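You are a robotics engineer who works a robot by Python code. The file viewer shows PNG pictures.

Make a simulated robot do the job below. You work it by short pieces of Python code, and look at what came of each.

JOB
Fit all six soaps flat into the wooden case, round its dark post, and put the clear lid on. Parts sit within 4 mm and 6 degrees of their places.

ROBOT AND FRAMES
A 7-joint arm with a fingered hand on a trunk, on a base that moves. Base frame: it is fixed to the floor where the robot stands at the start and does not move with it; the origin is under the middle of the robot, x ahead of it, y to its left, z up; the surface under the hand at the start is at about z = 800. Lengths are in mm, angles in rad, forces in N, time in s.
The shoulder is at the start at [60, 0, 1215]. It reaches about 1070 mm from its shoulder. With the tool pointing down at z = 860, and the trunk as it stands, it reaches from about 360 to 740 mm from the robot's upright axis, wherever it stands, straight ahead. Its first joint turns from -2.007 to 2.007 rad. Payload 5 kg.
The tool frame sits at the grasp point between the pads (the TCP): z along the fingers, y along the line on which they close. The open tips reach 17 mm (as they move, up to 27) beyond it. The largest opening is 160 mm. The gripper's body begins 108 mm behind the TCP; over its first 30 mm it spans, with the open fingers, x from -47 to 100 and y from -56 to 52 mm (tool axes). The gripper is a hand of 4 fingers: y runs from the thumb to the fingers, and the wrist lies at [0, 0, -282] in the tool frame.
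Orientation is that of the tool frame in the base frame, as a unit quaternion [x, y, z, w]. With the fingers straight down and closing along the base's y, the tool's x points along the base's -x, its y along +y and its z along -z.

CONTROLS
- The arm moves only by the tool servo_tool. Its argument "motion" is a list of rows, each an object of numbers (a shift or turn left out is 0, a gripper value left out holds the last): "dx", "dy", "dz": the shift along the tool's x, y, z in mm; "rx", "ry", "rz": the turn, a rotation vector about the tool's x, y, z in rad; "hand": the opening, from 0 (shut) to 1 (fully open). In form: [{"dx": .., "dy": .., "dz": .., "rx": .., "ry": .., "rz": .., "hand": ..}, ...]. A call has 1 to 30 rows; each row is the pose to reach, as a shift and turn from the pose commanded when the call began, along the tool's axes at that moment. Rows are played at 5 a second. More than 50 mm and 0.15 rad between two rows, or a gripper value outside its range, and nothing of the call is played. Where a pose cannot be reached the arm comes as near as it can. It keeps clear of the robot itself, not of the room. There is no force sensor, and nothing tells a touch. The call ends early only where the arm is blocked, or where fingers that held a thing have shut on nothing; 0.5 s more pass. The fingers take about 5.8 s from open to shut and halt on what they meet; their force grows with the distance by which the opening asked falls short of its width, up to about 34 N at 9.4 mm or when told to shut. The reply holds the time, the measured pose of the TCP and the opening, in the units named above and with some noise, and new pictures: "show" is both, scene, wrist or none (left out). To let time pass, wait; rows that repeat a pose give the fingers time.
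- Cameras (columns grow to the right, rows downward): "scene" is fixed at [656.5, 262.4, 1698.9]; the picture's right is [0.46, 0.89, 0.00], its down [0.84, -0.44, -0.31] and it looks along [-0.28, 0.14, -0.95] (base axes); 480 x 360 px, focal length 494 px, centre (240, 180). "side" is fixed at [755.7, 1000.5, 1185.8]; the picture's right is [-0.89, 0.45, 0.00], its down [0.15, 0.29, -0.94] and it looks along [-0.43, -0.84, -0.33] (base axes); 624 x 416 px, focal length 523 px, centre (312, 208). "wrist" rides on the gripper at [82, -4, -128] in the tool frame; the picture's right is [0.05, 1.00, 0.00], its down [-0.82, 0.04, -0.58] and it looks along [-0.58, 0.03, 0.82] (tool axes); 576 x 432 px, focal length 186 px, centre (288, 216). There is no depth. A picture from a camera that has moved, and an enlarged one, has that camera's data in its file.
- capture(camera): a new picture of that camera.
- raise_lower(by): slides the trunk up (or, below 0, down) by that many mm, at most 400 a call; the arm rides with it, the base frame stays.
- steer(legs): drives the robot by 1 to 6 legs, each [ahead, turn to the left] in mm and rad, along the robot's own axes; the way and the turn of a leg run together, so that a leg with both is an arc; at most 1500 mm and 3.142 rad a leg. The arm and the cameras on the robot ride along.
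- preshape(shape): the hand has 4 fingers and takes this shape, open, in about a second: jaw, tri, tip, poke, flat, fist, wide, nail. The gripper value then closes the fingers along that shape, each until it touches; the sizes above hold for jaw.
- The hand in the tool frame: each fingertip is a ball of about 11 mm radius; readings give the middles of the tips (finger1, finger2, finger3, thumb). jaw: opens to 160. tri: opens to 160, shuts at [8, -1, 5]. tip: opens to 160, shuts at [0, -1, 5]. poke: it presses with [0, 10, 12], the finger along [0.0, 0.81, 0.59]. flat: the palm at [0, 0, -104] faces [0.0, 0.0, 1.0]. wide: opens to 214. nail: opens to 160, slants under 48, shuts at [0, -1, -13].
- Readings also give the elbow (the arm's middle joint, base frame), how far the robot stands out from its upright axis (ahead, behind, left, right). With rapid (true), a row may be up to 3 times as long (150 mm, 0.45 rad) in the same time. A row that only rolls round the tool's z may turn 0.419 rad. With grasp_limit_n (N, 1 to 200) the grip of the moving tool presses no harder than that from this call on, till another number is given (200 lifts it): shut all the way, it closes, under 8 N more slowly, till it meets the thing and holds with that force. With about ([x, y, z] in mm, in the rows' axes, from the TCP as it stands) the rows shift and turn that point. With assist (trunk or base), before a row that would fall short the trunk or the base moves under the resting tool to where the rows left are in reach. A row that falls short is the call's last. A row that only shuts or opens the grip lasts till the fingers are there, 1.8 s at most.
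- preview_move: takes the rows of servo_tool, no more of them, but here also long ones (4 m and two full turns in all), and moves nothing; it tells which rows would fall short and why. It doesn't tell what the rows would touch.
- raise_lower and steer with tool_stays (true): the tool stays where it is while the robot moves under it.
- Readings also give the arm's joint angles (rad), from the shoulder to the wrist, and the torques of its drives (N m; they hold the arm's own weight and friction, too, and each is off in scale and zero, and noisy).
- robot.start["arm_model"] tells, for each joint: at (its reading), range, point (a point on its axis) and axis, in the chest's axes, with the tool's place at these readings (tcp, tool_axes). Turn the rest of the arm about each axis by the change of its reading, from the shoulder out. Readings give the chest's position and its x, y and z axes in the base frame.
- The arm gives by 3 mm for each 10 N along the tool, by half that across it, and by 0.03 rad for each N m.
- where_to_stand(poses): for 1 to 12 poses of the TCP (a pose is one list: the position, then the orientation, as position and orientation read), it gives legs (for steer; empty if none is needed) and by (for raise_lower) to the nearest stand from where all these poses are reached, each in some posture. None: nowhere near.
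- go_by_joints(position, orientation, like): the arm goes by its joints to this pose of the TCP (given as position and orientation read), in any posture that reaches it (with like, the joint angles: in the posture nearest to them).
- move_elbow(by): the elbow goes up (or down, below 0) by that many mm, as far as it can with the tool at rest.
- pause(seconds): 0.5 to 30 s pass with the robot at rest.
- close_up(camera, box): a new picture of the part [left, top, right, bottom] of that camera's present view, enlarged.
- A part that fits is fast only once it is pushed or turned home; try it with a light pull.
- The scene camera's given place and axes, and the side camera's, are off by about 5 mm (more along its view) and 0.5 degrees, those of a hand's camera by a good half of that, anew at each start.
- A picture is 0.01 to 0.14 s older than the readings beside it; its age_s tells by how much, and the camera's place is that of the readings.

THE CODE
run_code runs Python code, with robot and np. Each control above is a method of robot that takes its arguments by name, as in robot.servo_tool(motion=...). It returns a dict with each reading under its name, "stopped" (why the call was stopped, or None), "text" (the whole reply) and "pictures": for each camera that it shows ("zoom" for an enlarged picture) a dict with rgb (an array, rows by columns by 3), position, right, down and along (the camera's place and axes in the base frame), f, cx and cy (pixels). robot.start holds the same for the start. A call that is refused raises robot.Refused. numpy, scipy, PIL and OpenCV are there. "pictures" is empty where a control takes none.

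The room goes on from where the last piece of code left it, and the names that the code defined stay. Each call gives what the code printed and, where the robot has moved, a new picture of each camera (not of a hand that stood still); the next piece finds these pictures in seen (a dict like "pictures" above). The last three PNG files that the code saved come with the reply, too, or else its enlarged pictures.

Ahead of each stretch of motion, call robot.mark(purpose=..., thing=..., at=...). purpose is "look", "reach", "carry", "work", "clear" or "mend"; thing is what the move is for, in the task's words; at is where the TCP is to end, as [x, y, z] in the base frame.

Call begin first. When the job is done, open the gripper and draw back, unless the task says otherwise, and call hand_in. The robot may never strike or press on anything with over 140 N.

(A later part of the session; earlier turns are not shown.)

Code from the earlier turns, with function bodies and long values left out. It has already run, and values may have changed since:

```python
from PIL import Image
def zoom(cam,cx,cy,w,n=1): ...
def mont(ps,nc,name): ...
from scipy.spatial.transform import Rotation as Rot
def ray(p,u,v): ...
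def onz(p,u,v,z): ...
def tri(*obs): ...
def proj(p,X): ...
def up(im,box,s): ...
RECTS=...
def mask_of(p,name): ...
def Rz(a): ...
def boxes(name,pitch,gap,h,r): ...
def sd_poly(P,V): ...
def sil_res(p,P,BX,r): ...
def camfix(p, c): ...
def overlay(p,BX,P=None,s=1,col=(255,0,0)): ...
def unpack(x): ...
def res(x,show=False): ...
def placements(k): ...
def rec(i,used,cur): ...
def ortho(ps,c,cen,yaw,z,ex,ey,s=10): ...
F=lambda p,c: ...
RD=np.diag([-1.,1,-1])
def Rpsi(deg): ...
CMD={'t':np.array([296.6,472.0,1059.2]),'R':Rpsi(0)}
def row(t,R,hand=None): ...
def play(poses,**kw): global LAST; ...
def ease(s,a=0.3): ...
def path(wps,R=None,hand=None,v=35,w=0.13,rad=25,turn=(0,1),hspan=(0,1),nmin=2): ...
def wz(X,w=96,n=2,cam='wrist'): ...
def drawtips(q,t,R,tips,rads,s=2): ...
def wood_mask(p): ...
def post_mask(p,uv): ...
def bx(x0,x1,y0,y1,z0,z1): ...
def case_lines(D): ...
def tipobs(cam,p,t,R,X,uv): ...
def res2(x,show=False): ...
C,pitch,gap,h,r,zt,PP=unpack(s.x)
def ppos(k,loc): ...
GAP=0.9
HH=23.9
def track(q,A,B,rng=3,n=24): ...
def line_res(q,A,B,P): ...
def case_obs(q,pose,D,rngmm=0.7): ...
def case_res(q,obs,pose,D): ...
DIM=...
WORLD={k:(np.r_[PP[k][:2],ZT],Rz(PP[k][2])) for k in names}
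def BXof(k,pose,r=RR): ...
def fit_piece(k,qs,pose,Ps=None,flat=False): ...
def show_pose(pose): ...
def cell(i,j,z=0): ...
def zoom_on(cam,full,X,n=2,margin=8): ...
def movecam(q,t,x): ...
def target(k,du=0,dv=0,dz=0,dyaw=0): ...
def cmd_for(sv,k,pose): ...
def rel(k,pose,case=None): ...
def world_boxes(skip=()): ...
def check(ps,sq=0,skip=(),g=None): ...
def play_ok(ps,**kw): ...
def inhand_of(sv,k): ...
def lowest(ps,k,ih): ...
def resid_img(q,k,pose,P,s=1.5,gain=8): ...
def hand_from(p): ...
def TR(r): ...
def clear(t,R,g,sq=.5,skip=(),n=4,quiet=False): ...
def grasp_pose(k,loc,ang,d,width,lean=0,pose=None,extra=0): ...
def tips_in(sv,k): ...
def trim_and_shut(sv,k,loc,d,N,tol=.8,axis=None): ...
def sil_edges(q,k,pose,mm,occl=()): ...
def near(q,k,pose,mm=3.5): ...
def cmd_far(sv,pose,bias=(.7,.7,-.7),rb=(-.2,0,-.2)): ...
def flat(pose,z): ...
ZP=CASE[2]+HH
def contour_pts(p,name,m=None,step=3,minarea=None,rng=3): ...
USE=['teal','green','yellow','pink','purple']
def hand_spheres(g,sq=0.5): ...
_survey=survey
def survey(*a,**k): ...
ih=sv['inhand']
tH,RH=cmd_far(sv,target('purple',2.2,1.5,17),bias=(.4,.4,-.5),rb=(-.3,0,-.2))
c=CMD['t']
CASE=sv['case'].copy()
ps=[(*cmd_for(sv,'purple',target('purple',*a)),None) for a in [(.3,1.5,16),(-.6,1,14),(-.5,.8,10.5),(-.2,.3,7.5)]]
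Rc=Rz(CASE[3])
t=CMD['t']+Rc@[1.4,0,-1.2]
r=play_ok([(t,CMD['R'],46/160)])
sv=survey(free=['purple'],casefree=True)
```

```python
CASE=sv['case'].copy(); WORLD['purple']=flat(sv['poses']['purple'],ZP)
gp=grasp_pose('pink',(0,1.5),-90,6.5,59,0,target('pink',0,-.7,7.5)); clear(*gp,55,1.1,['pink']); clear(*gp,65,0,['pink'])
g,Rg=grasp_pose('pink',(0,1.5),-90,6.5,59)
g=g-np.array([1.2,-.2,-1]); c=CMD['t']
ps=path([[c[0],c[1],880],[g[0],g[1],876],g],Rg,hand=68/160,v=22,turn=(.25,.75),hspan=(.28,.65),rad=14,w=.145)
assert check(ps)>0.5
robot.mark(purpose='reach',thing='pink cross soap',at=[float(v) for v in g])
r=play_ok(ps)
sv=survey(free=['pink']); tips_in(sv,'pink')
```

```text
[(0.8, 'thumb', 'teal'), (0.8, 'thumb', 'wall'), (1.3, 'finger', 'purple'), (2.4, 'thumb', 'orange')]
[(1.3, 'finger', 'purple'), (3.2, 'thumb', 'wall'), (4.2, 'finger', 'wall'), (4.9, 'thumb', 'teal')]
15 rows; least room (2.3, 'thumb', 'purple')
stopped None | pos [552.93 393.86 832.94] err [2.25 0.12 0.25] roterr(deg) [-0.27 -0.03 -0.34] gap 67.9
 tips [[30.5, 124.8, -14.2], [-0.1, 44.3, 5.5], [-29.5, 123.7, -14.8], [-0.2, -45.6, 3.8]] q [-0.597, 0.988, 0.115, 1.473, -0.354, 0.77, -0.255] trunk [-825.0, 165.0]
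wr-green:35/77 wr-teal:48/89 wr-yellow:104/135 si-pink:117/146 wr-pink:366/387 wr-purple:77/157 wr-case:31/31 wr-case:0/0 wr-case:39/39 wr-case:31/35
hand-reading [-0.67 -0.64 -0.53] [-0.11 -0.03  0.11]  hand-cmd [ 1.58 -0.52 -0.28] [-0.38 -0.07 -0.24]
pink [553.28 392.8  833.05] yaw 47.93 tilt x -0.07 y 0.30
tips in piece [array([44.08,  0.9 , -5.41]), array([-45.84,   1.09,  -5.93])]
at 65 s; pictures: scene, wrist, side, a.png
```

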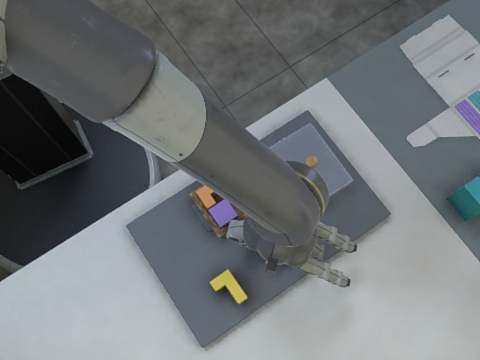

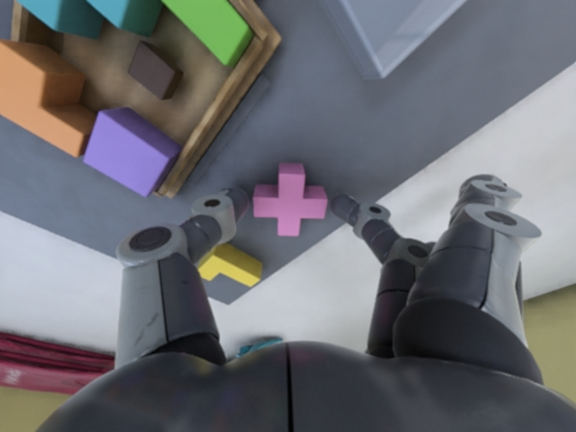

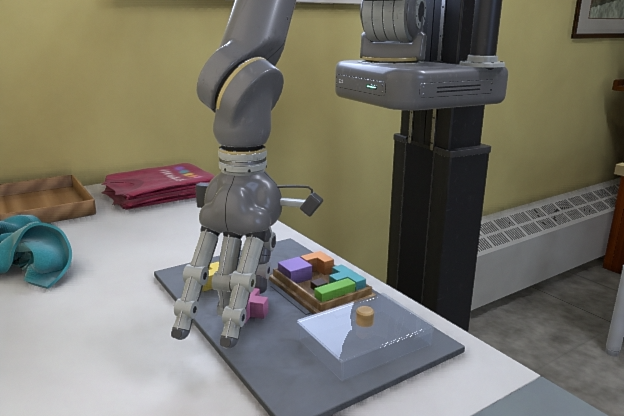

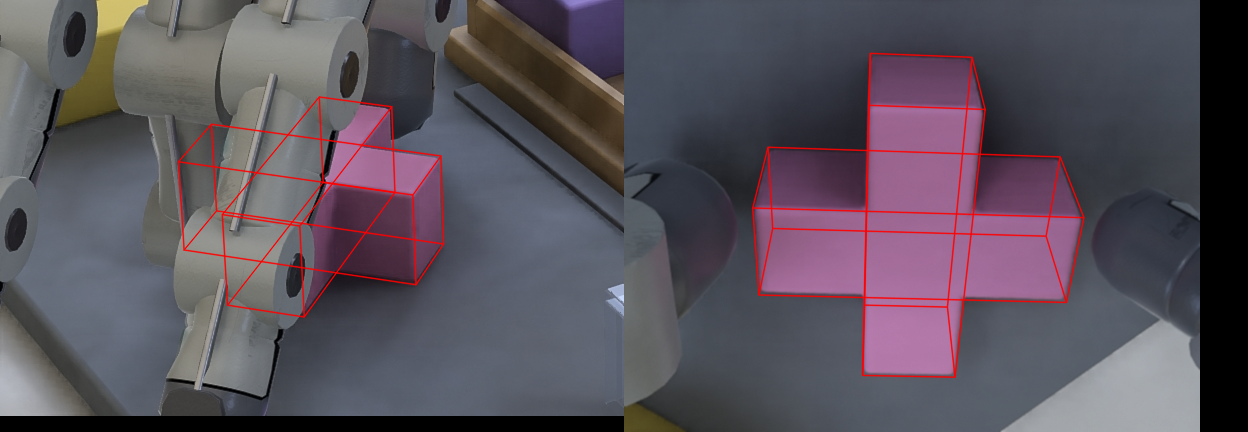

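```python
sv=trim_and_shut(sv,'pink',(0,1.2),6.3,3,tol=.8)
def rects2d(k,pose):
    e=10-GAP/2; out=[]
    for x0,x1,y0,y1 in RECTS[k]:
        P=np.array([[x0*20-e,y0*20-e],[x1*20+e,y0*20-e],[x1*20+e,y1*20+e],[x0*20-e,y1*20+e]])
        X=np.c_[P,np.full(4,-HH)]@pose[1].T+pose[0]; out.append(((X-CASE[:3])@Rz(CASE[3]))[:,:2])
    return out
def gaps(k,pose):
    A=rects2d(k,pose); o={}
    dense=lambda r:np.concatenate([np.linspace(r[i],r[(i+1)%4],12) for i in range(4)])
    P=np.concatenate([dense(a) for a in A]); o['wall']=min(DIM[0]-np.abs(P[:,0]).max(),DIM[1]-.05-np.abs(P[:,1]).max())
    W=dict(WORLD); W['post']=(cell(2,3,12.1),Rz(CASE[3]))
    for n,ps in W.items():
        if n==k: continue
        d=min(sd_poly(P,b).min() for b in rects2d(n,ps))
        if d<6: o[n]=d
    return {a:round(float(b),2) for a,b in o.items()}
for a in [(0,-.75,0,0),(0,-.75,0,.2),(0,-.9,0,.2)]: print(a,gaps('pink',target('pink',*a)))
```

```text
tips in piece [array([44.08,  0.9 , -5.41]), array([-45.84,   1.09,  -5.93])]
trim [-0.12  0.21 -0.64]
stopped None | pos [552.67 393.9  832.84] err [2.   0.16 0.15] roterr(deg) [-0.27 -0.04 -0.32] gap 55.7
 tips [[30.4, 116.5, -8.5], [0.3, 38.2, 5.9], [-30.1, 116.3, -8.0], [-0.1, -40.4, 4.1]] q [-0.597, 0.988, 0.115, 1.475, -0.354, 0.77, -0.255] trunk [-825.0, 165.0]
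wr-green:37/77 wr-teal:46/90 wr-yellow:91/105 si-pink:108/129 wr-pink:338/406 wr-purple:78/156 wr-case:31/31 wr-case:0/0 wr-case:40/40 wr-case:33/37
hand-reading [-0.63 -0.5  -0.65] [-0.05 -0.1   0.11]  hand-cmd [ 1.37 -0.34 -0.5 ] [-0.32 -0.14 -0.2 ]
pink [553.18 392.67 833.09] yaw 47.89 tilt x -0.03 y 0.26
in hand [-1.34  0.25 -0.89] [90.05  0.49 -1.65]
(0, -0.75, 0, 0) {'wall': 0.94, 'teal': 0.7, 'purple': 1.15, 'orange': 0.8, 'post': 0.9}
(0, -0.75, 0, 0.2) {'wall': 0.91, 'teal': 0.81, 'purple': 1.2, 'orange': 0.77, 'post': 0.95}
(0, -0.9, 0, 0.2) {'wall': 0.91, 'teal': 0.96, 'purple': 1.05, 'orange': 0.62, 'post': 0.95}
at 66 s; pictures: scene, wrist, side, a.png
```

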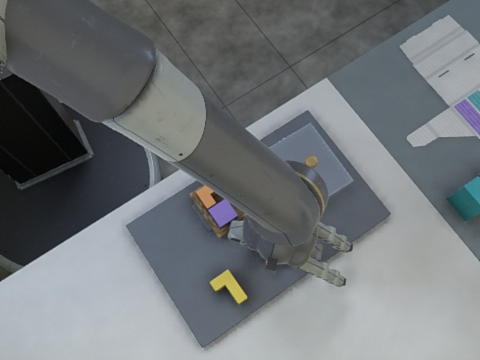

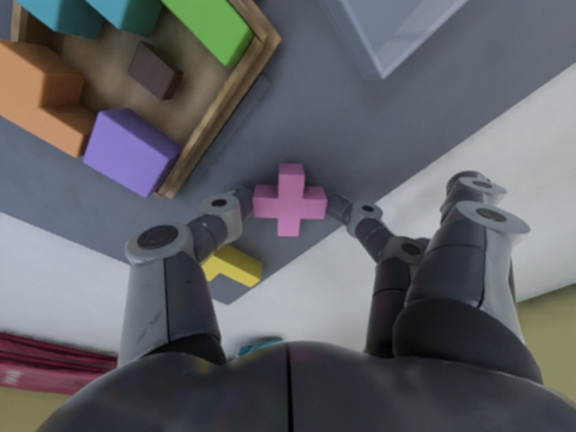

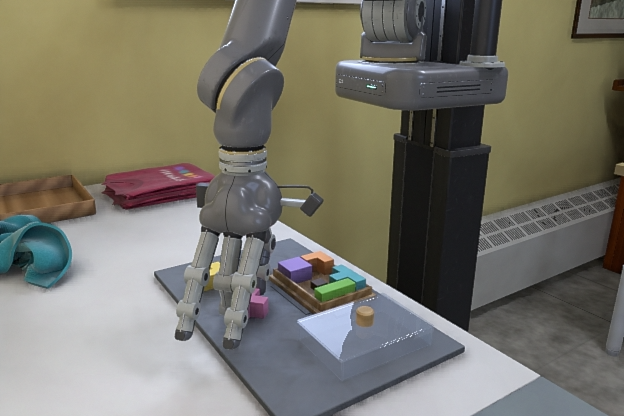

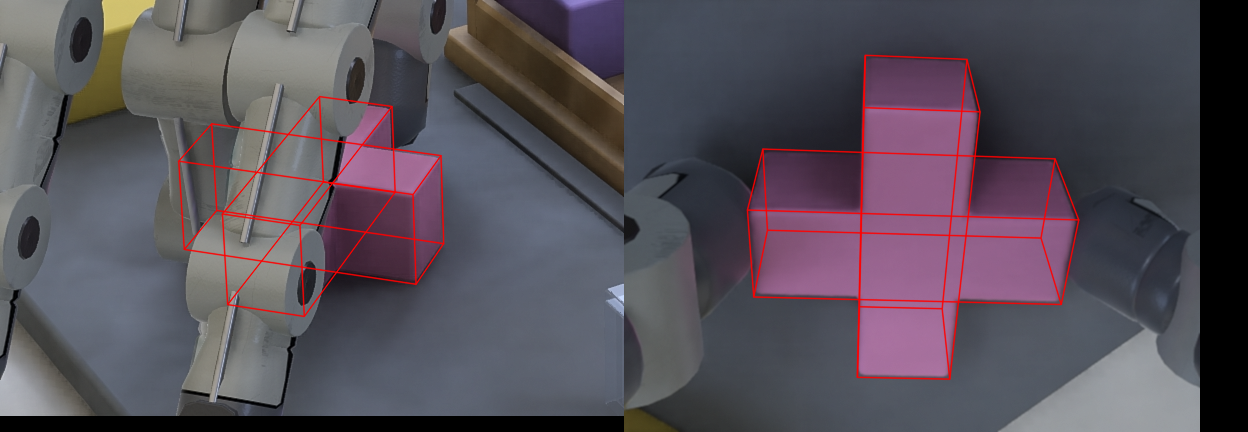

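```python
def settled(sv,deg=.7):
    ti,Ri=sv['inhand']; Q=Rot.from_rotvec([np.radians(deg),0,0]).as_matrix(); return {'inhand':(Q@(ti-[0,0,5])+[0,.1,5.5],Q@Ri)}
st=settled(sv); print(np.degrees(Rot.from_matrix(RD@st['inhand'][1]).as_euler('zyx')))
tH,RH=cmd_far(st,target('pink',0,-.75,30,.2),bias=(.2,.4,-.4),rb=(-.4,-.1,-.3))
robot.mark(purpose='carry',thing='pink cross soap',at=[float(v) for v in tH-[0,0,23]])
c=CMD['t']; ps=path([[c[0],c[1],886],[tH[0],tH[1],888],tH],RH,v=21,turn=(.2,.8),rad=16,w=.14)
lowest(ps,'pink',sv['inhand']); assert check(ps,1.2,['pink'],56)>1
r=play_ok(ps); print(r['clock'])
sv=survey('pink',sv['inhand'],casefree=True); rel('pink',sv['poses']['pink'],sv['case']); print(gaps('pink',sv['poses']['pink']))
```

```text
[90.05  0.49 -2.35]
lowest over rim [-17.5, -10.5, 1.3, 17.8, 32.9, 33.9, 34.2, 34.5, 34.7, 35.0, 34.6, 27.9, 20.8, 18.5]
14 rows; least room (5.4, 'tnail-1', 'mat')
stopped None | pos [420.75 367.14 871.58] err [ 1.22 -0.11  0.41] roterr(deg) [-0.15 -0.22 -0.02] gap 55.5
 tips [[30.6, 111.0, -4.5], [0.3, 38.2, 5.9], [-30.0, 111.8, -3.9], [-0.1, -40.4, 4.1]] q [-0.867, 0.716, -0.066, 1.929, -0.11, 0.545, 0.527] trunk [-825.0, 165.0]
69.6
wr-green:94/185 wr-teal:88/163 wr-yellow:19/20 sc-pink:29/55 si-pink:190/204 wr-pink:345/405 wr-purple:46/60 sc-case:92/92 sc-case:32/32 si-case:135/136 wr-case:13/15 wr-case:57/62 wr-case:19/21 wr-case:61/69
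hand-reading [-2.11 -0.15  0.12] [-0.15  0.15 -0.07]  hand-cmd [-0.89 -0.26  0.53] [-0.3  -0.08 -0.09]
case moved [-0.01 -0.06] 0.005830269925863567
pink [419.01 365.73 872.38] yaw 7.26 tilt x 0.36 y -1.04
in hand [-1.3   0.23 -0.66] [90.    0.61 -1.27]
pink off its place (u,v,z) [-1.33 -1.17 31.19] turn (u,v,z) deg [ 0.22 -1.07  0.36]
{'wall': -0.02, 'teal': 0.04, 'purple': 0.85, 'orange': 0.3, 'post': 1.85}
at 70 s; pictures: scene, wrist, side, a.png
```

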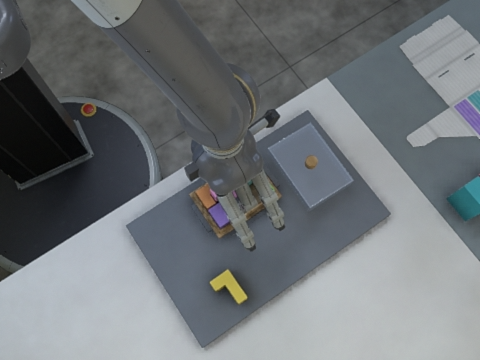

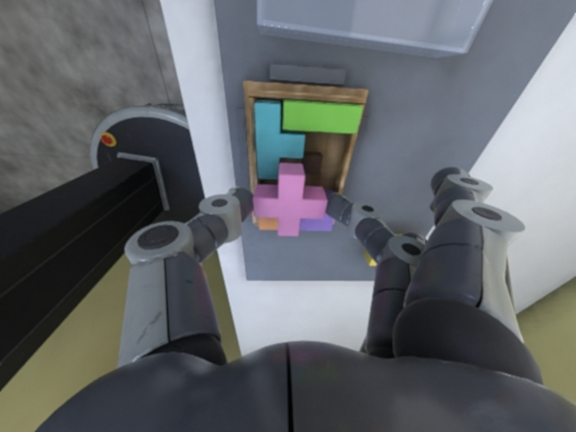

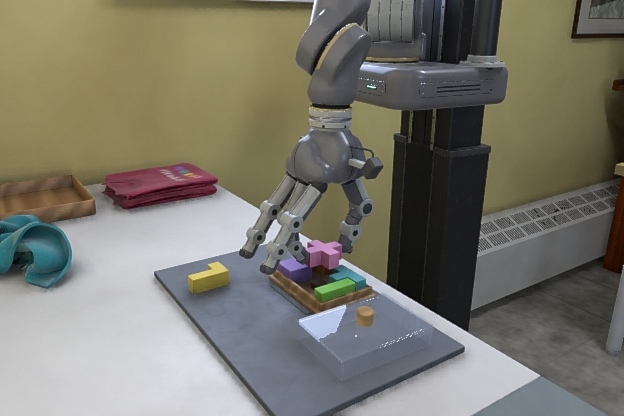

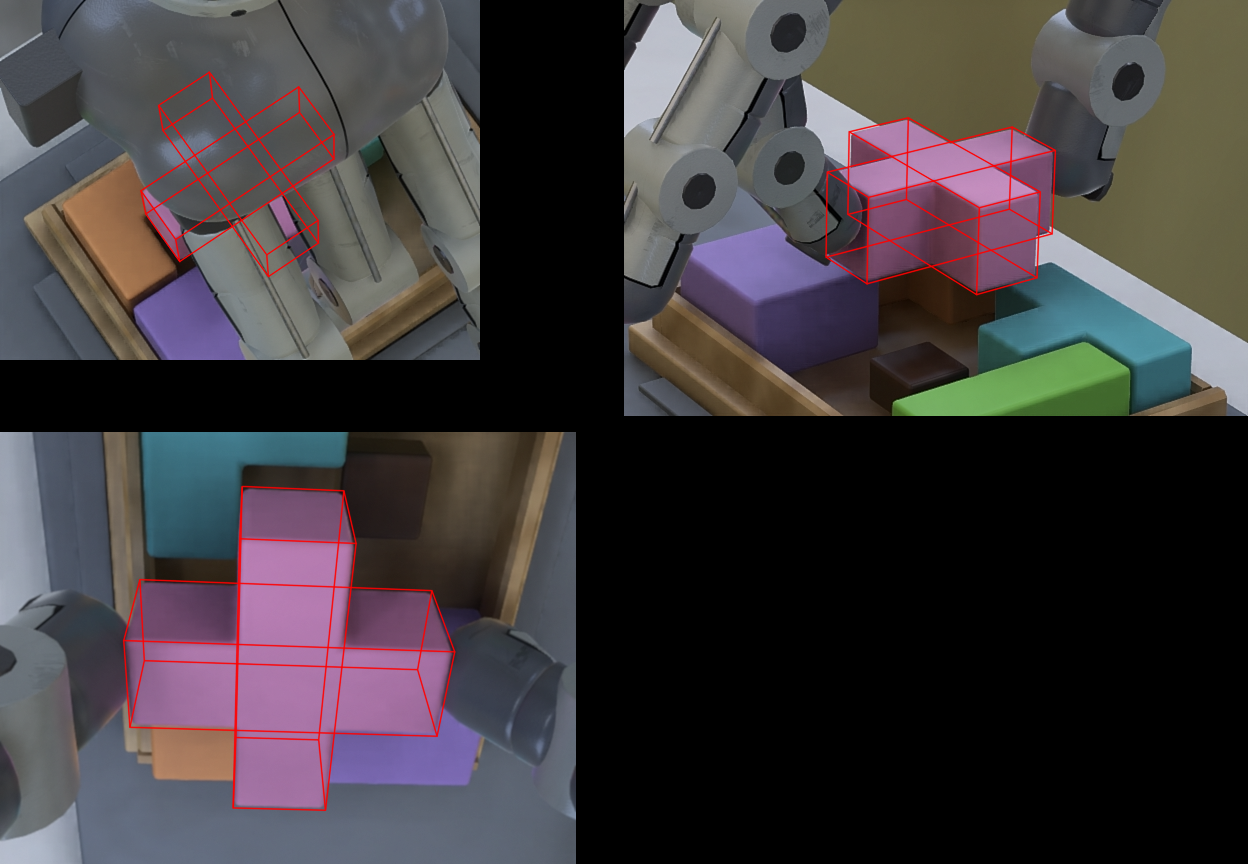

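```python
ps=[(*cmd_for(sv,'pink',target('pink',*a)),None) for a in [(-.2,-.8,28.5,.2),(-.1,-.8,25.5,.2)]]
r=play_ok(ps)
sv=survey('pink',sv['inhand'],casefree=True); rel('pink',sv['poses']['pink'],sv['case']); print(gaps('pink',sv['poses']['pink']))
```

```text
stopped None | pos [422.51 367.44 865.2 ] err [ 1.79 -0.4  -0.28] roterr(deg) [-0.24 -0.05  0.11] gap 55.5
 tips [[30.6, 111.0, -4.5], [0.3, 38.2, 5.9], [-30.0, 111.8, -3.9], [-0.1, -40.4, 4.1]] q [-0.85, 0.738, -0.054, 1.904, -0.11, 0.567, 0.508] trunk [-825.0, 165.0]
wr-green:95/239 wr-teal:89/167 wr-yellow:20/22 sc-pink:18/55 si-pink:191/207 wr-pink:340/412 wr-purple:45/58 sc-case:78/78 sc-case:17/20 si-case:135/136 wr-case:5/10 wr-case:51/57 wr-case:15/17 wr-case:64/65
hand-reading [-1.12  0.07  0.49] [-0.03  0.04 -0.08]  hand-cmd [ 0.68 -0.33  0.21] [-0.27 -0.01  0.03]
case moved [ 0.02 -0.04] -0.0396903868646319
pink [421.76 366.3  866.48] yaw 7.21 tilt x 0.07 y 0.10
in hand [-1.25  0.23 -0.77] [90.    0.66 -1.3 ]
pink off its place (u,v,z) [ 1.43 -0.96 25.3 ] turn (u,v,z) deg [0.09 0.09 0.35]
{'wall': 2.3, 'teal': 1.09, 'purple': -0.24, 'orange': 0.49, 'post': -0.43}
at 71 s; pictures: scene, wrist, side, a.png
```

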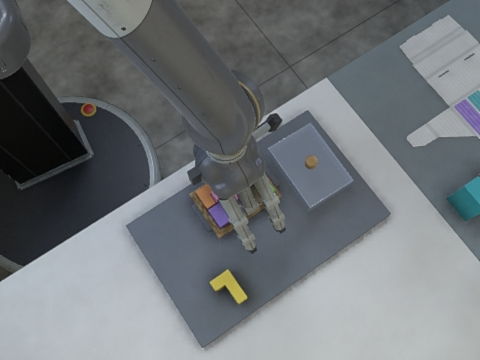

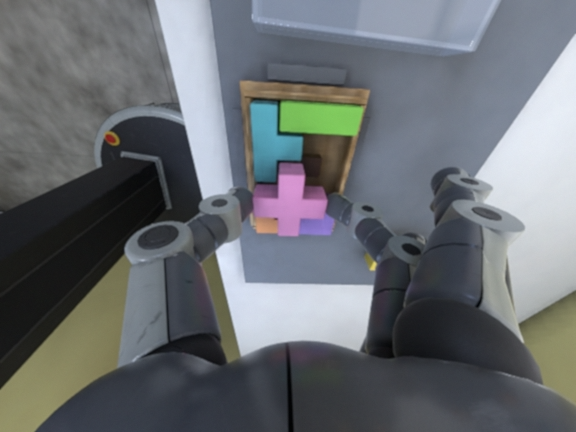

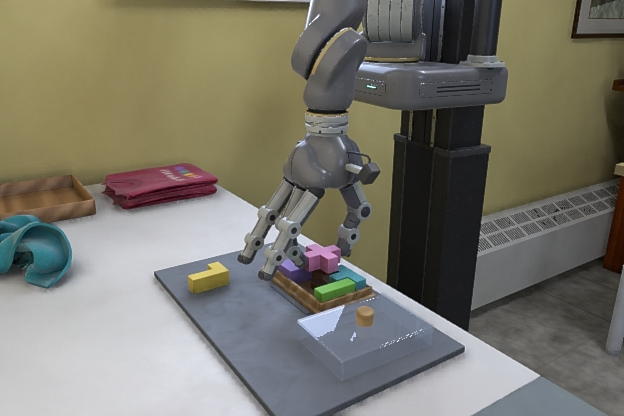

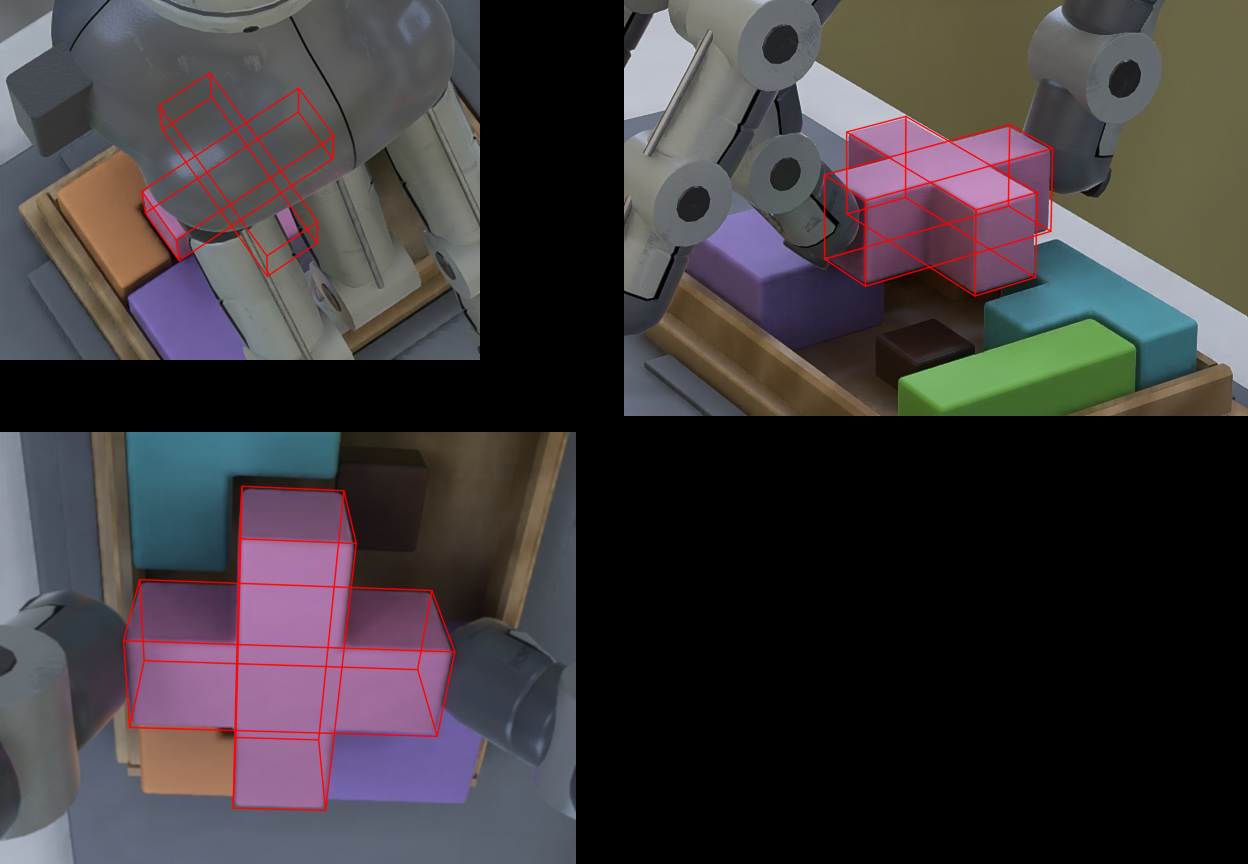

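```python
Rc=Rz(CASE[3]); c=CMD['t']; R=CMD['R']
r=play_ok([(c+Rc@[-1.25,.2,-.3],R,None),(c+Rc@[-1.25,.2,-1.6],R,None),(c+Rc@[-1.3,.25,-5],R,None),(c+Rc@[-1.35,.4,-11],R,None)])
sv=survey('pink',sv['inhand'],casefree=True); rel('pink',sv['poses']['pink'],sv['case']); print(gaps('pink',sv['poses']['pink']))
```

```text
stopped None | pos [421.73 368.27 854.42] err [ 2.41  0.2  -0.06] roterr(deg) [-0.31 -0.09  0.07] gap 55.5
 tips [[30.6, 111.0, -4.5], [0.3, 38.2, 5.9], [-30.0, 111.8, -3.9], [-0.1, -40.4, 4.1]] q [-0.852, 0.763, -0.054, 1.901, -0.103, 0.545, 0.515] trunk [-825.0, 165.0]
wr-green:122/242 wr-teal:83/160 wr-yellow:17/20 sc-pink:12/48 si-pink:153/215 wr-pink:270/399 wr-purple:51/59 sc-case:78/78 sc-case:20/20 si-case:129/129 wr-case:5/10 wr-case:53/61 wr-case:8/8 wr-case:61/64
hand-reading [-1.69 -0.22 -0.29] [-0.07 -0.04  0.01]  hand-cmd [ 0.72 -0.03 -0.35] [-0.38 -0.13  0.08]
case moved [-0.01 -0.1 ] -0.04056772036124916
pink [420.48 366.67 854.7 ] yaw 7.17 tilt x -0.00 y 0.17
in hand [-1.43  0.27 -0.55] [89.92  0.72 -1.48]
pink off its place (u,v,z) [ 0.26 -0.4  13.51] turn (u,v,z) deg [0.02 0.17 0.32]
{'wall': 1.05, 'teal': 0.57, 'purple': 1.03, 'orange': 1.0, 'post': 0.81}
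at 72 s; pictures: scene, wrist, side, a.png
```

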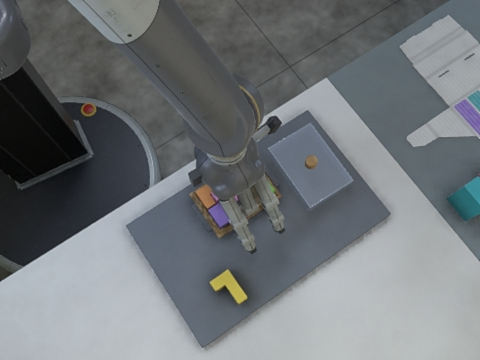

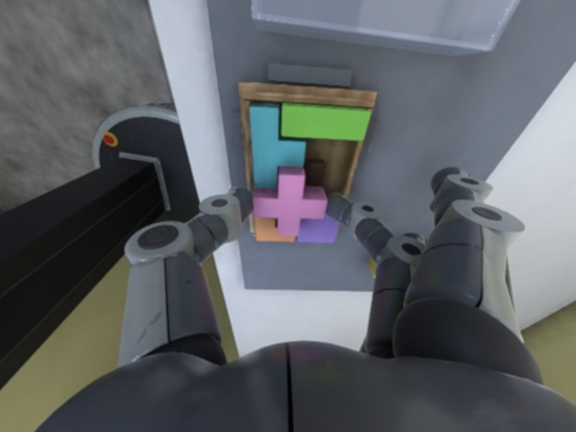

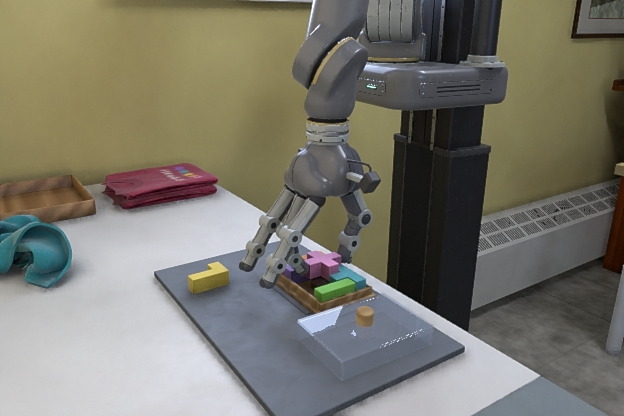

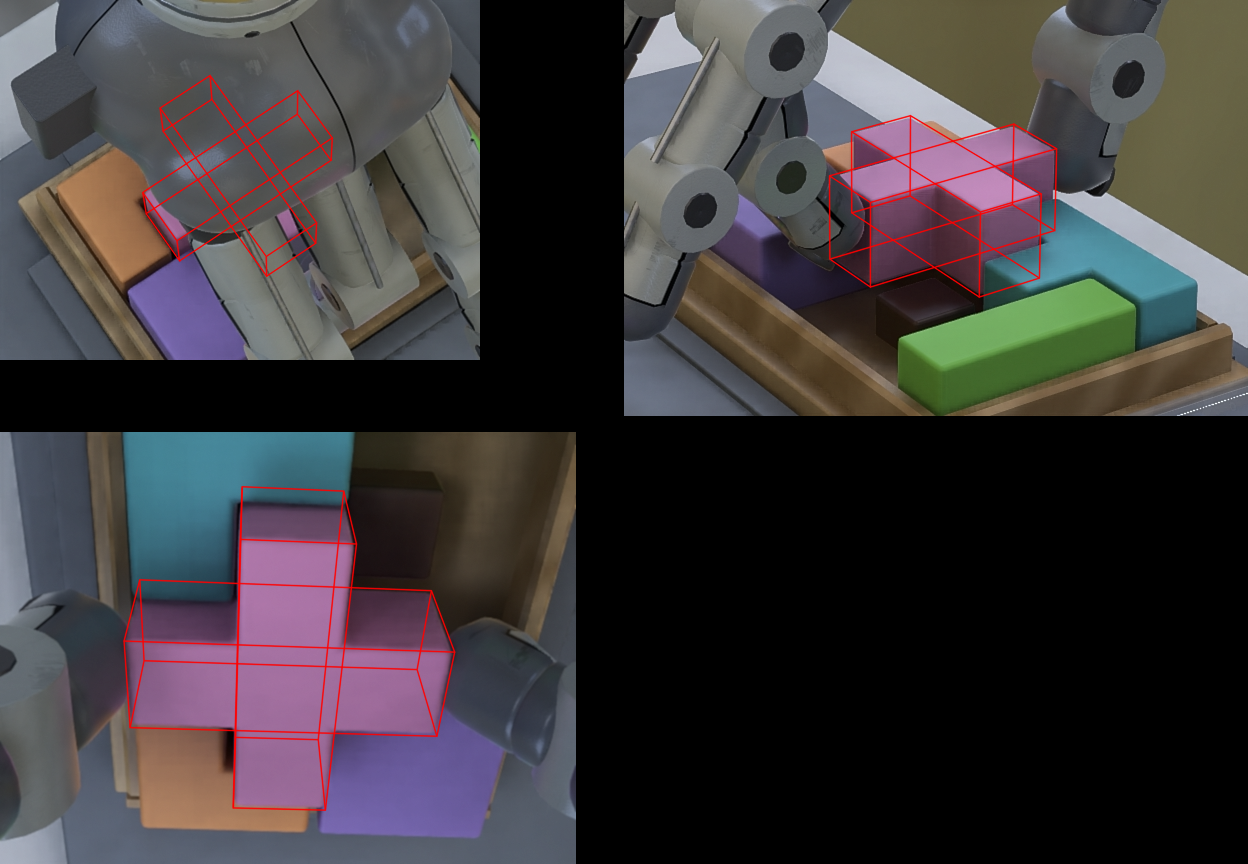

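```python
c=CMD['t']; R=CMD['R']; t=c+Rc@[-.7,-.1,-7.2]
ps=[(c+Rc@[-.3,-.1,-3.5],R,None),(t,R,None)]; check(ps,1,['pink'],56)
r=play_ok(ps)
sv=survey('pink',sv['inhand'],casefree=True); d,e=rel('pink',sv['poses']['pink'],sv['case']); print(gaps('pink',sv['poses']['pink']))
assert d[2]<8.5 and np.abs(e).max()<2
robot.mark(purpose='clear',thing='pink cross soap',at=[float(v) for v in t])
r=play_ok([(t,CMD['R'],66/160)])
WORLD['pink']=target('pink',d[0],d[1])
sv=survey(free=['pink'],casefree=True); rel('pink',sv['poses']['pink'],sv['case'])
```

```text
2 rows; least room (1.6, 'finger', 'purple')
stopped None | pos [420.85 367.4  846.66] err [ 2.21 -0.48 -0.62] roterr(deg) [-0.26 -0.11  0.19] gap 55.5
 tips [[30.6, 111.0, -4.5], [0.3, 38.2, 5.9], [-30.0, 111.8, -3.9], [-0.1, -40.4, 4.1]] q [-0.85, 0.775, -0.052, 1.902, -0.099, 0.527, 0.518] trunk [-825.0, 165.0]
wr-green:116/199 wr-teal:89/168 wr-yellow:14/16 sc-pink:8/45 si-pink:100/198 wr-pink:260/392 wr-purple:55/68 sc-case:78/78 sc-case:19/20 si-case:123/123 wr-case:1/7 wr-case:47/51 wr-case:4/8 wr-case:60/69
hand-reading [-1.21 -0.39  0.81] [-0.15  0.15 -0.05]  hand-cmd [ 1.   -0.88  0.19] [-0.41  0.04  0.13]
case moved [-0.01 -0.09] -0.013223023018950373
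pink [420.01 365.79 848.28] yaw 7.23 tilt x -0.12 y 0.25
in hand [-1.27  0.23 -0.79] [89.92  0.62 -1.4 ]
pink off its place (u,v,z) [-0.32 -1.21  7.09] turn (u,v,z) deg [-0.09  0.26  0.35]
{'wall': 0.43, 'teal': 0.5, 'purple': 0.65, 'orange': 0.11, 'post': 1.44}
stopped None | pos [420.85 367.54 846.64] err [ 2.22 -0.35 -0.64] roterr(deg) [-0.24 -0.13  0.16] gap 64.8
 tips [[29.9, 124.6, -14.0], [0.3, 43.2, 6.5], [-30.1, 123.0, -14.4], [0.3, -44.7, 4.4]] q [-0.85, 0.777, -0.052, 1.901, -0.098, 0.527, 0.52] trunk [-825.0, 165.0]
wr-green:114/200 wr-teal:94/169 wr-yellow:19/21 sc-pink:5/53 si-pink:90/188 wr-pink:262/432 wr-purple:60/79 sc-case:75/75 sc-case:16/18 si-case:129/129 wr-case:4/11 wr-case:44/46 wr-case:2/7 wr-case:58/64
hand-reading [-1.39 -0.6  -0.26] [-0.13 -0.   -0.08]  hand-cmd [ 0.83 -0.95 -0.91] [-0.37 -0.13  0.08]
case moved [ 0.01 -0.09] -0.02509102651102499
pink [420.01 366.38 841.28] yaw 7.19 tilt x 0.12 y 0.24
pink off its place (u,v,z) [-0.27 -0.63  0.09] turn (u,v,z) deg [0.15 0.23 0.32]
at 74 s; pictures: scene, wrist, side, a.png
```

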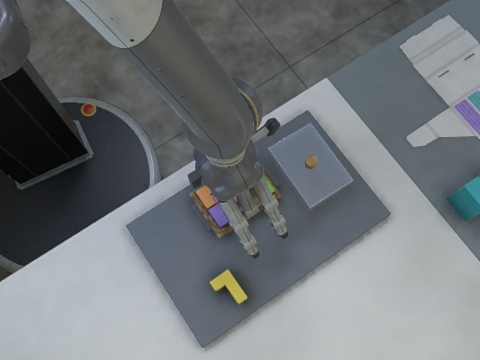

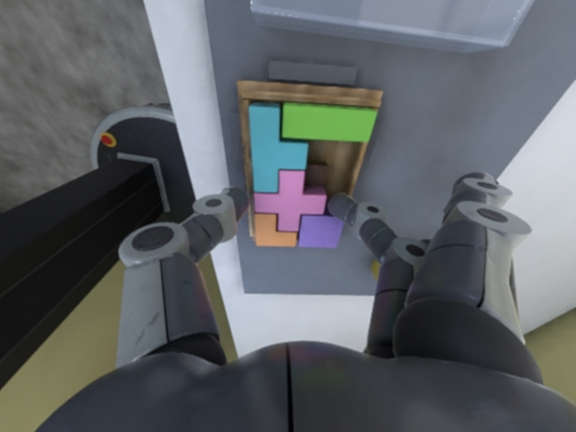

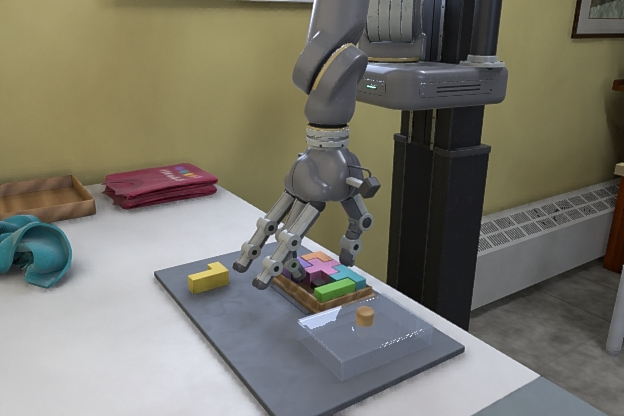

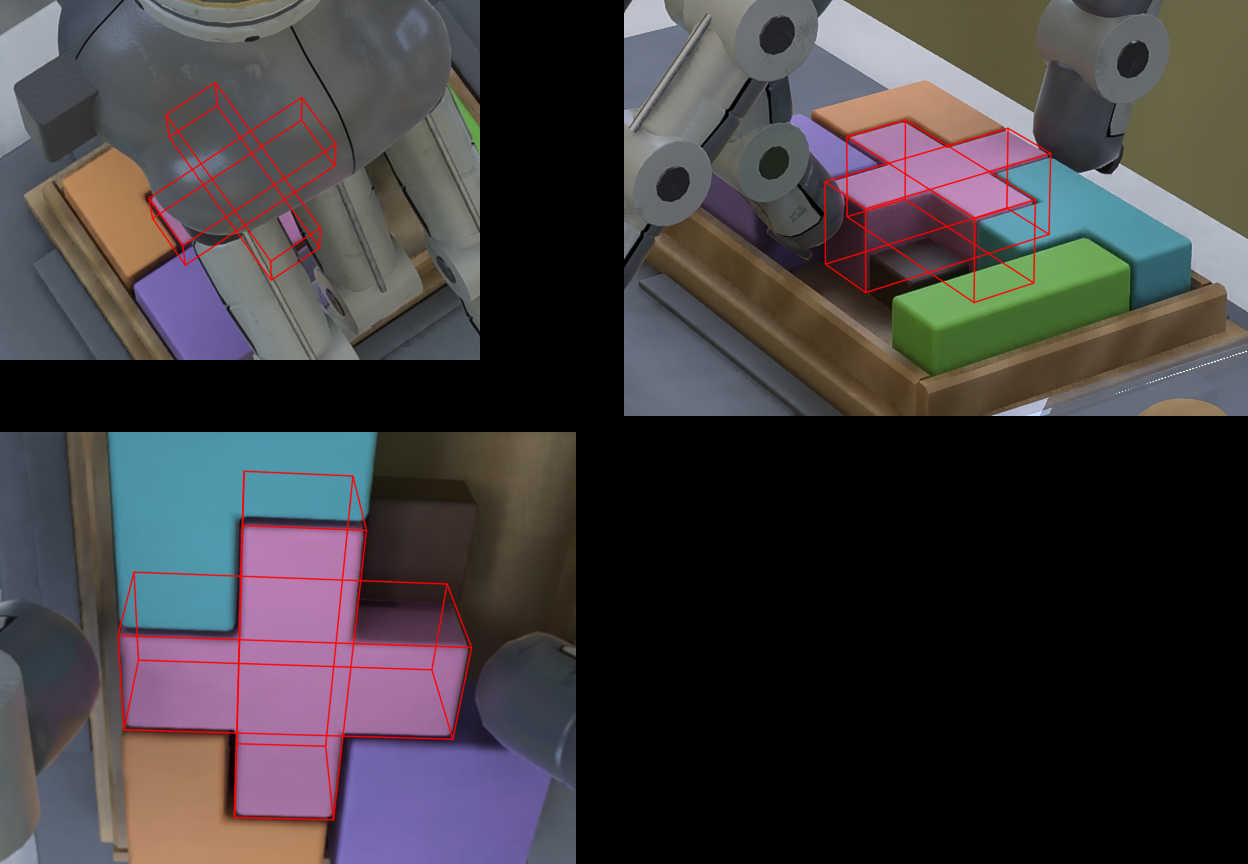

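```python
WORLD['pink']=flat(sv['poses']['pink'],ZP)
gp=grasp_pose('yellow',(0,-4),-90,5.3,59,0,target('yellow',0.3,1,19.2)); clear(*gp,55,1.1,['yellow']); clear(*gp,66,0,['yellow'])
g,Rg=grasp_pose('yellow',(0,-4),-90,5.3,59)
g=g-np.array([1.3,-.5,-.4]); Rg=Rot.from_rotvec(np.radians([.35,.1,.1])).as_matrix()@Rg; c=CMD['t']
ps=path([[c[0],c[1],880],[g[0],g[1],876],g],Rg,hand=68/160,v=22,turn=(.25,.75),hspan=(.28,.65),rad=14,w=.145)
assert check(ps)>0
robot.mark(purpose='reach',thing='yellow L-shaped soap',at=[float(v) for v in g])
r=play_ok(ps)
sv=survey(free=['yellow']); tips_in(sv,'yellow')
def case_view(name='b.png',z=None):
    ps_=[zoom('scene',212,196,80,3),zoom('scene',252,176,80,3),zoom('scene',222,215,80,3),zoom('scene',255,200,80,3)]
    im=ortho(ps_,C['scene'],CASE[:2],CASE[3],ZP if z is None else z,56,76); Image.fromarray(im).save(name); return ps_
case_view()
```

```text
[(0.2, 'tnail-1', 'green'), (0.2, 'tnail1', 'green'), (0.8, 'thumb', 'green'), (1.2, 'fnail-1', 'purple')]
[(0.0, 'tnail-1', 'green'), (0.0, 'tnail1', 'green'), (0.6, 'thumb', 'green'), (1.4, 'fnail-1', 'purple')]
16 rows; least room (1.7, 'finger', 'purple')
stopped None | pos [576.9  293.16 835.58] err [0.7  0.28 2.29] roterr(deg) [-0.15 -0.1   0.09] gap 66.7
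 tips [[30.3, 122.5, -12.8], [0.2, 44.3, 6.2], [-29.9, 123.8, -14.2], [-0.6, -45.5, 4.5]] q [-0.536, 0.916, -0.024, 1.623, -0.147, 0.667, 0.194] trunk [-825.0, 165.0]
si-yellow:171/207 wr-yellow:392/410 wr-pink:13/109 wr-purple:141/192 wr-case:48/56 wr-case:45/53 wr-case:15/15
hand-reading [-0.65  0.22 -1.65] [-0.52 -0.23  0.57]  hand-cmd [0.04 0.5  0.64] [-0.67 -0.32  0.66]
yellow [577.56 297.27 833.58] yaw 8.00 tilt x -0.30 y -0.09
tips in piece [array([42.62, -3.4 , -4.33]), array([-47.2 ,  -3.96,  -5.04])]
at 77 s; pictures: scene, wrist, side, a.png, b.png
```

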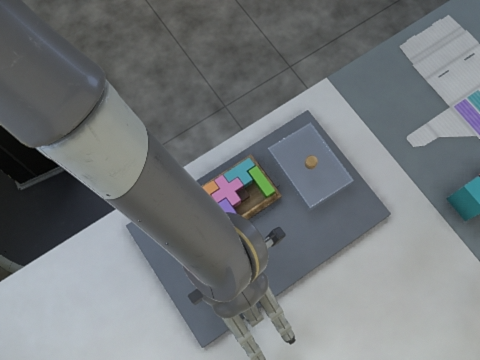

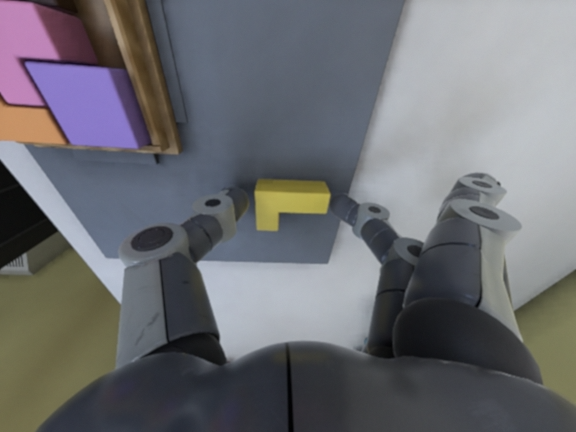

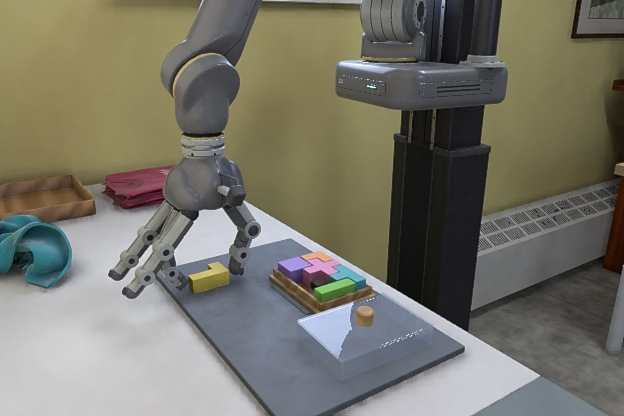

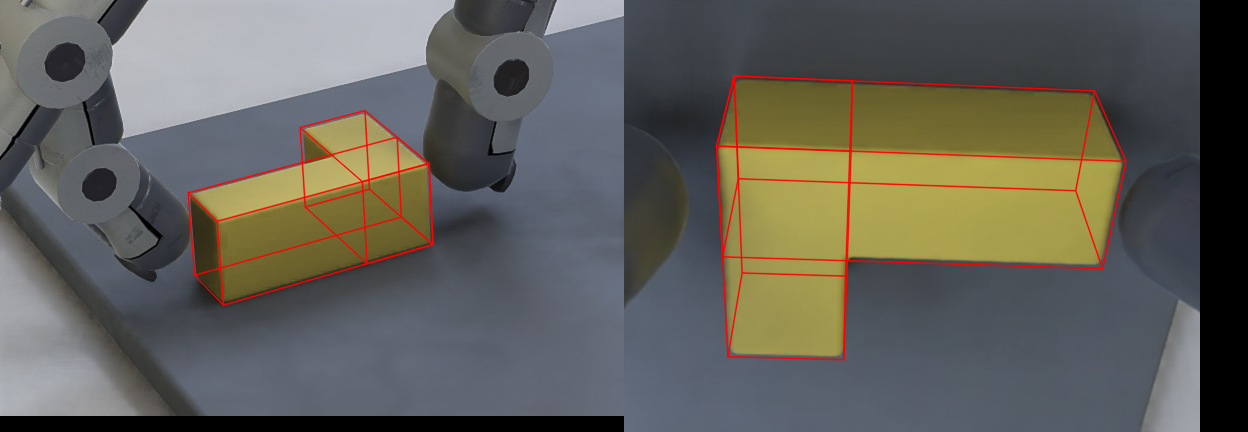

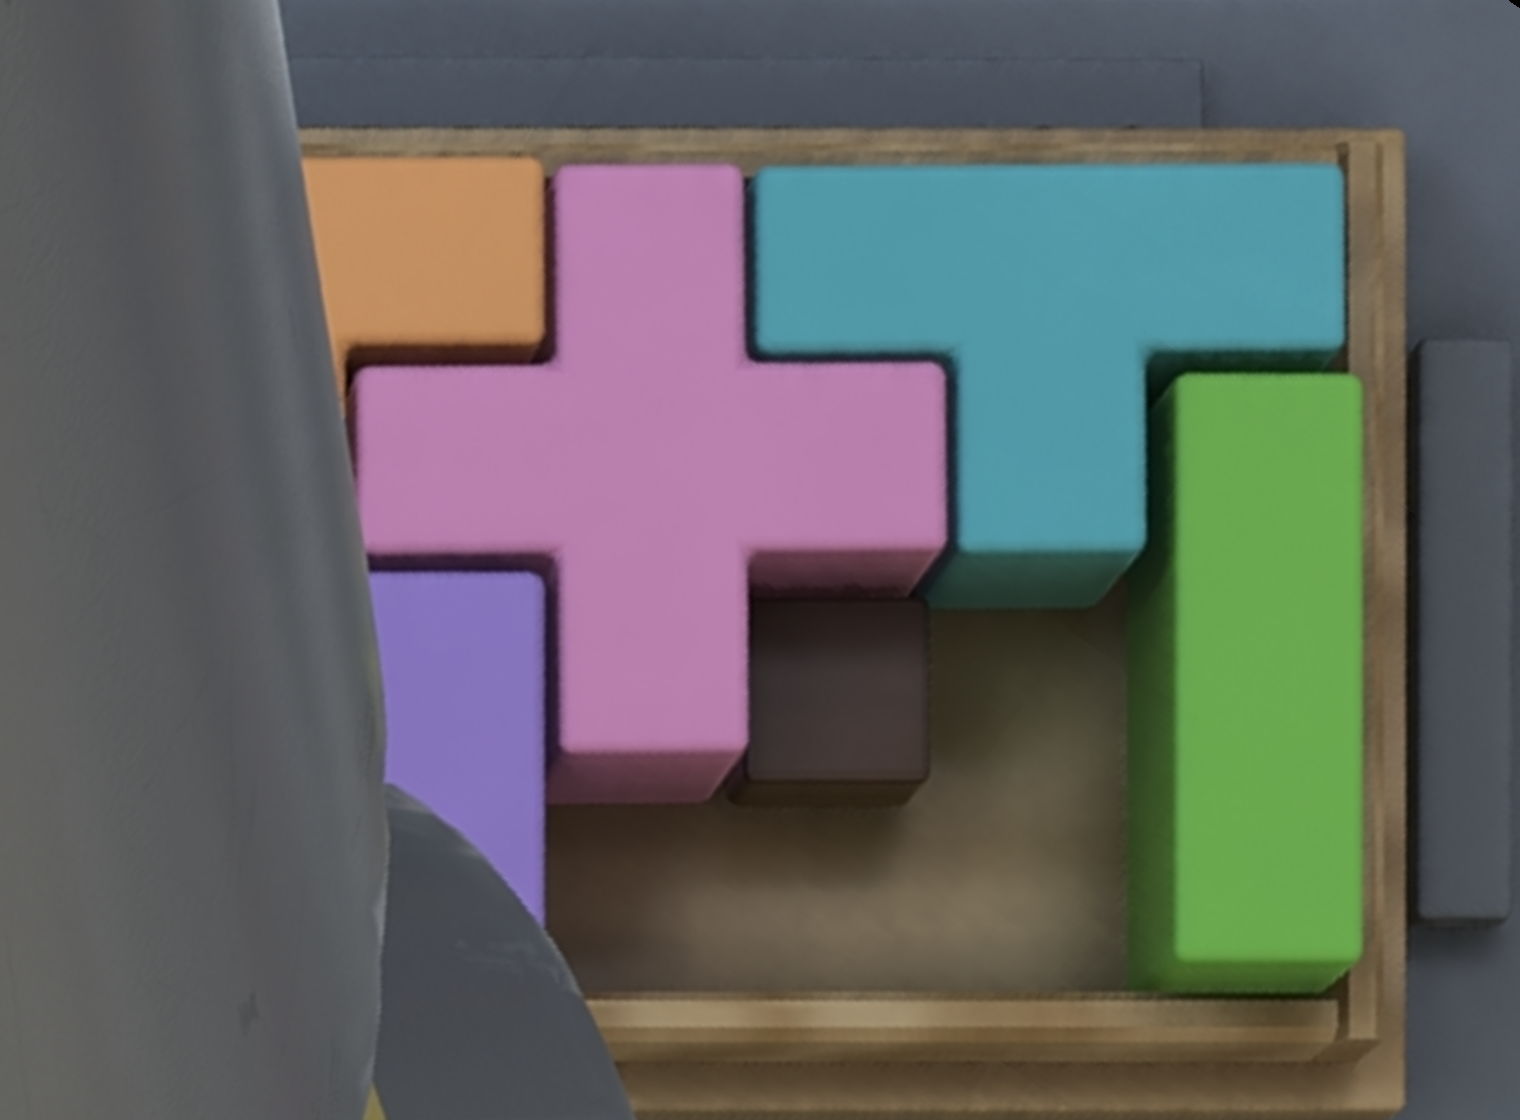

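```python
_sil=sil_res
def sil_res(p,P,BX,r):
    e=_sil(p,P,BX,r)
    if abs(BX[0][1::2,2].mean()+r-ZP)<2.5:
        e2=_sil(p,P,[b[1::2] for b in BX],r); e=np.where(np.abs(e2)<np.abs(e),e2,e)
    return e
sv=survey(free=['yellow'],pic=None)
sv=trim_and_shut(sv,'yellow',(0,-3.8),5.4,3,tol=.6)
```

```text
si-yellow:171/210 wr-yellow:398/410 wr-pink:12/150 wr-purple:153/194 wr-case:46/57 wr-case:44/54 wr-case:15/15
hand-reading [-0.64  0.17 -1.69] [-0.56 -0.13  0.54]  hand-cmd [0.06 0.45 0.6 ] [-0.71 -0.22  0.63]
yellow [577.55 297.24 833.55] yaw 8.01 tilt x -0.38 y -0.09
tips in piece [array([42.63, -3.45, -4.42]), array([-47.19,  -3.93,  -4.97])]
trim [ 1.28 -0.11 -0.71]
stopped None | pos [579.07 292.91 833.42] err [ 1.58 -0.03  0.83] roterr(deg) [-0.03 -0.09  0.09] gap 55.2
 tips [[29.5, 117.0, -9.2], [-0.2, 38.0, 6.6], [-30.6, 118.4, -8.2], [-0.2, -41.4, 3.8]] q [-0.534, 0.922, -0.024, 1.618, -0.147, 0.668, 0.192] trunk [-825.0, 165.0]
si-yellow:164/205 wr-yellow:357/414 wr-pink:3/144 wr-purple:141/190 wr-case:39/39 wr-case:39/39 wr-case:6/6
hand-reading [-1.43 -0.9  -0.99] [ 0.22 -0.28  0.01]  hand-cmd [ 0.16 -0.92 -0.16] [ 0.18 -0.36  0.1 ]
yellow [577.3  295.84 833.01] yaw 7.17 tilt x 0.61 y 0.56
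in hand [ 3.85  0.19 -0.55] [89.38  0.19 -2.4 ]
at 79 s; pictures: scene, wrist, side, a.png
```

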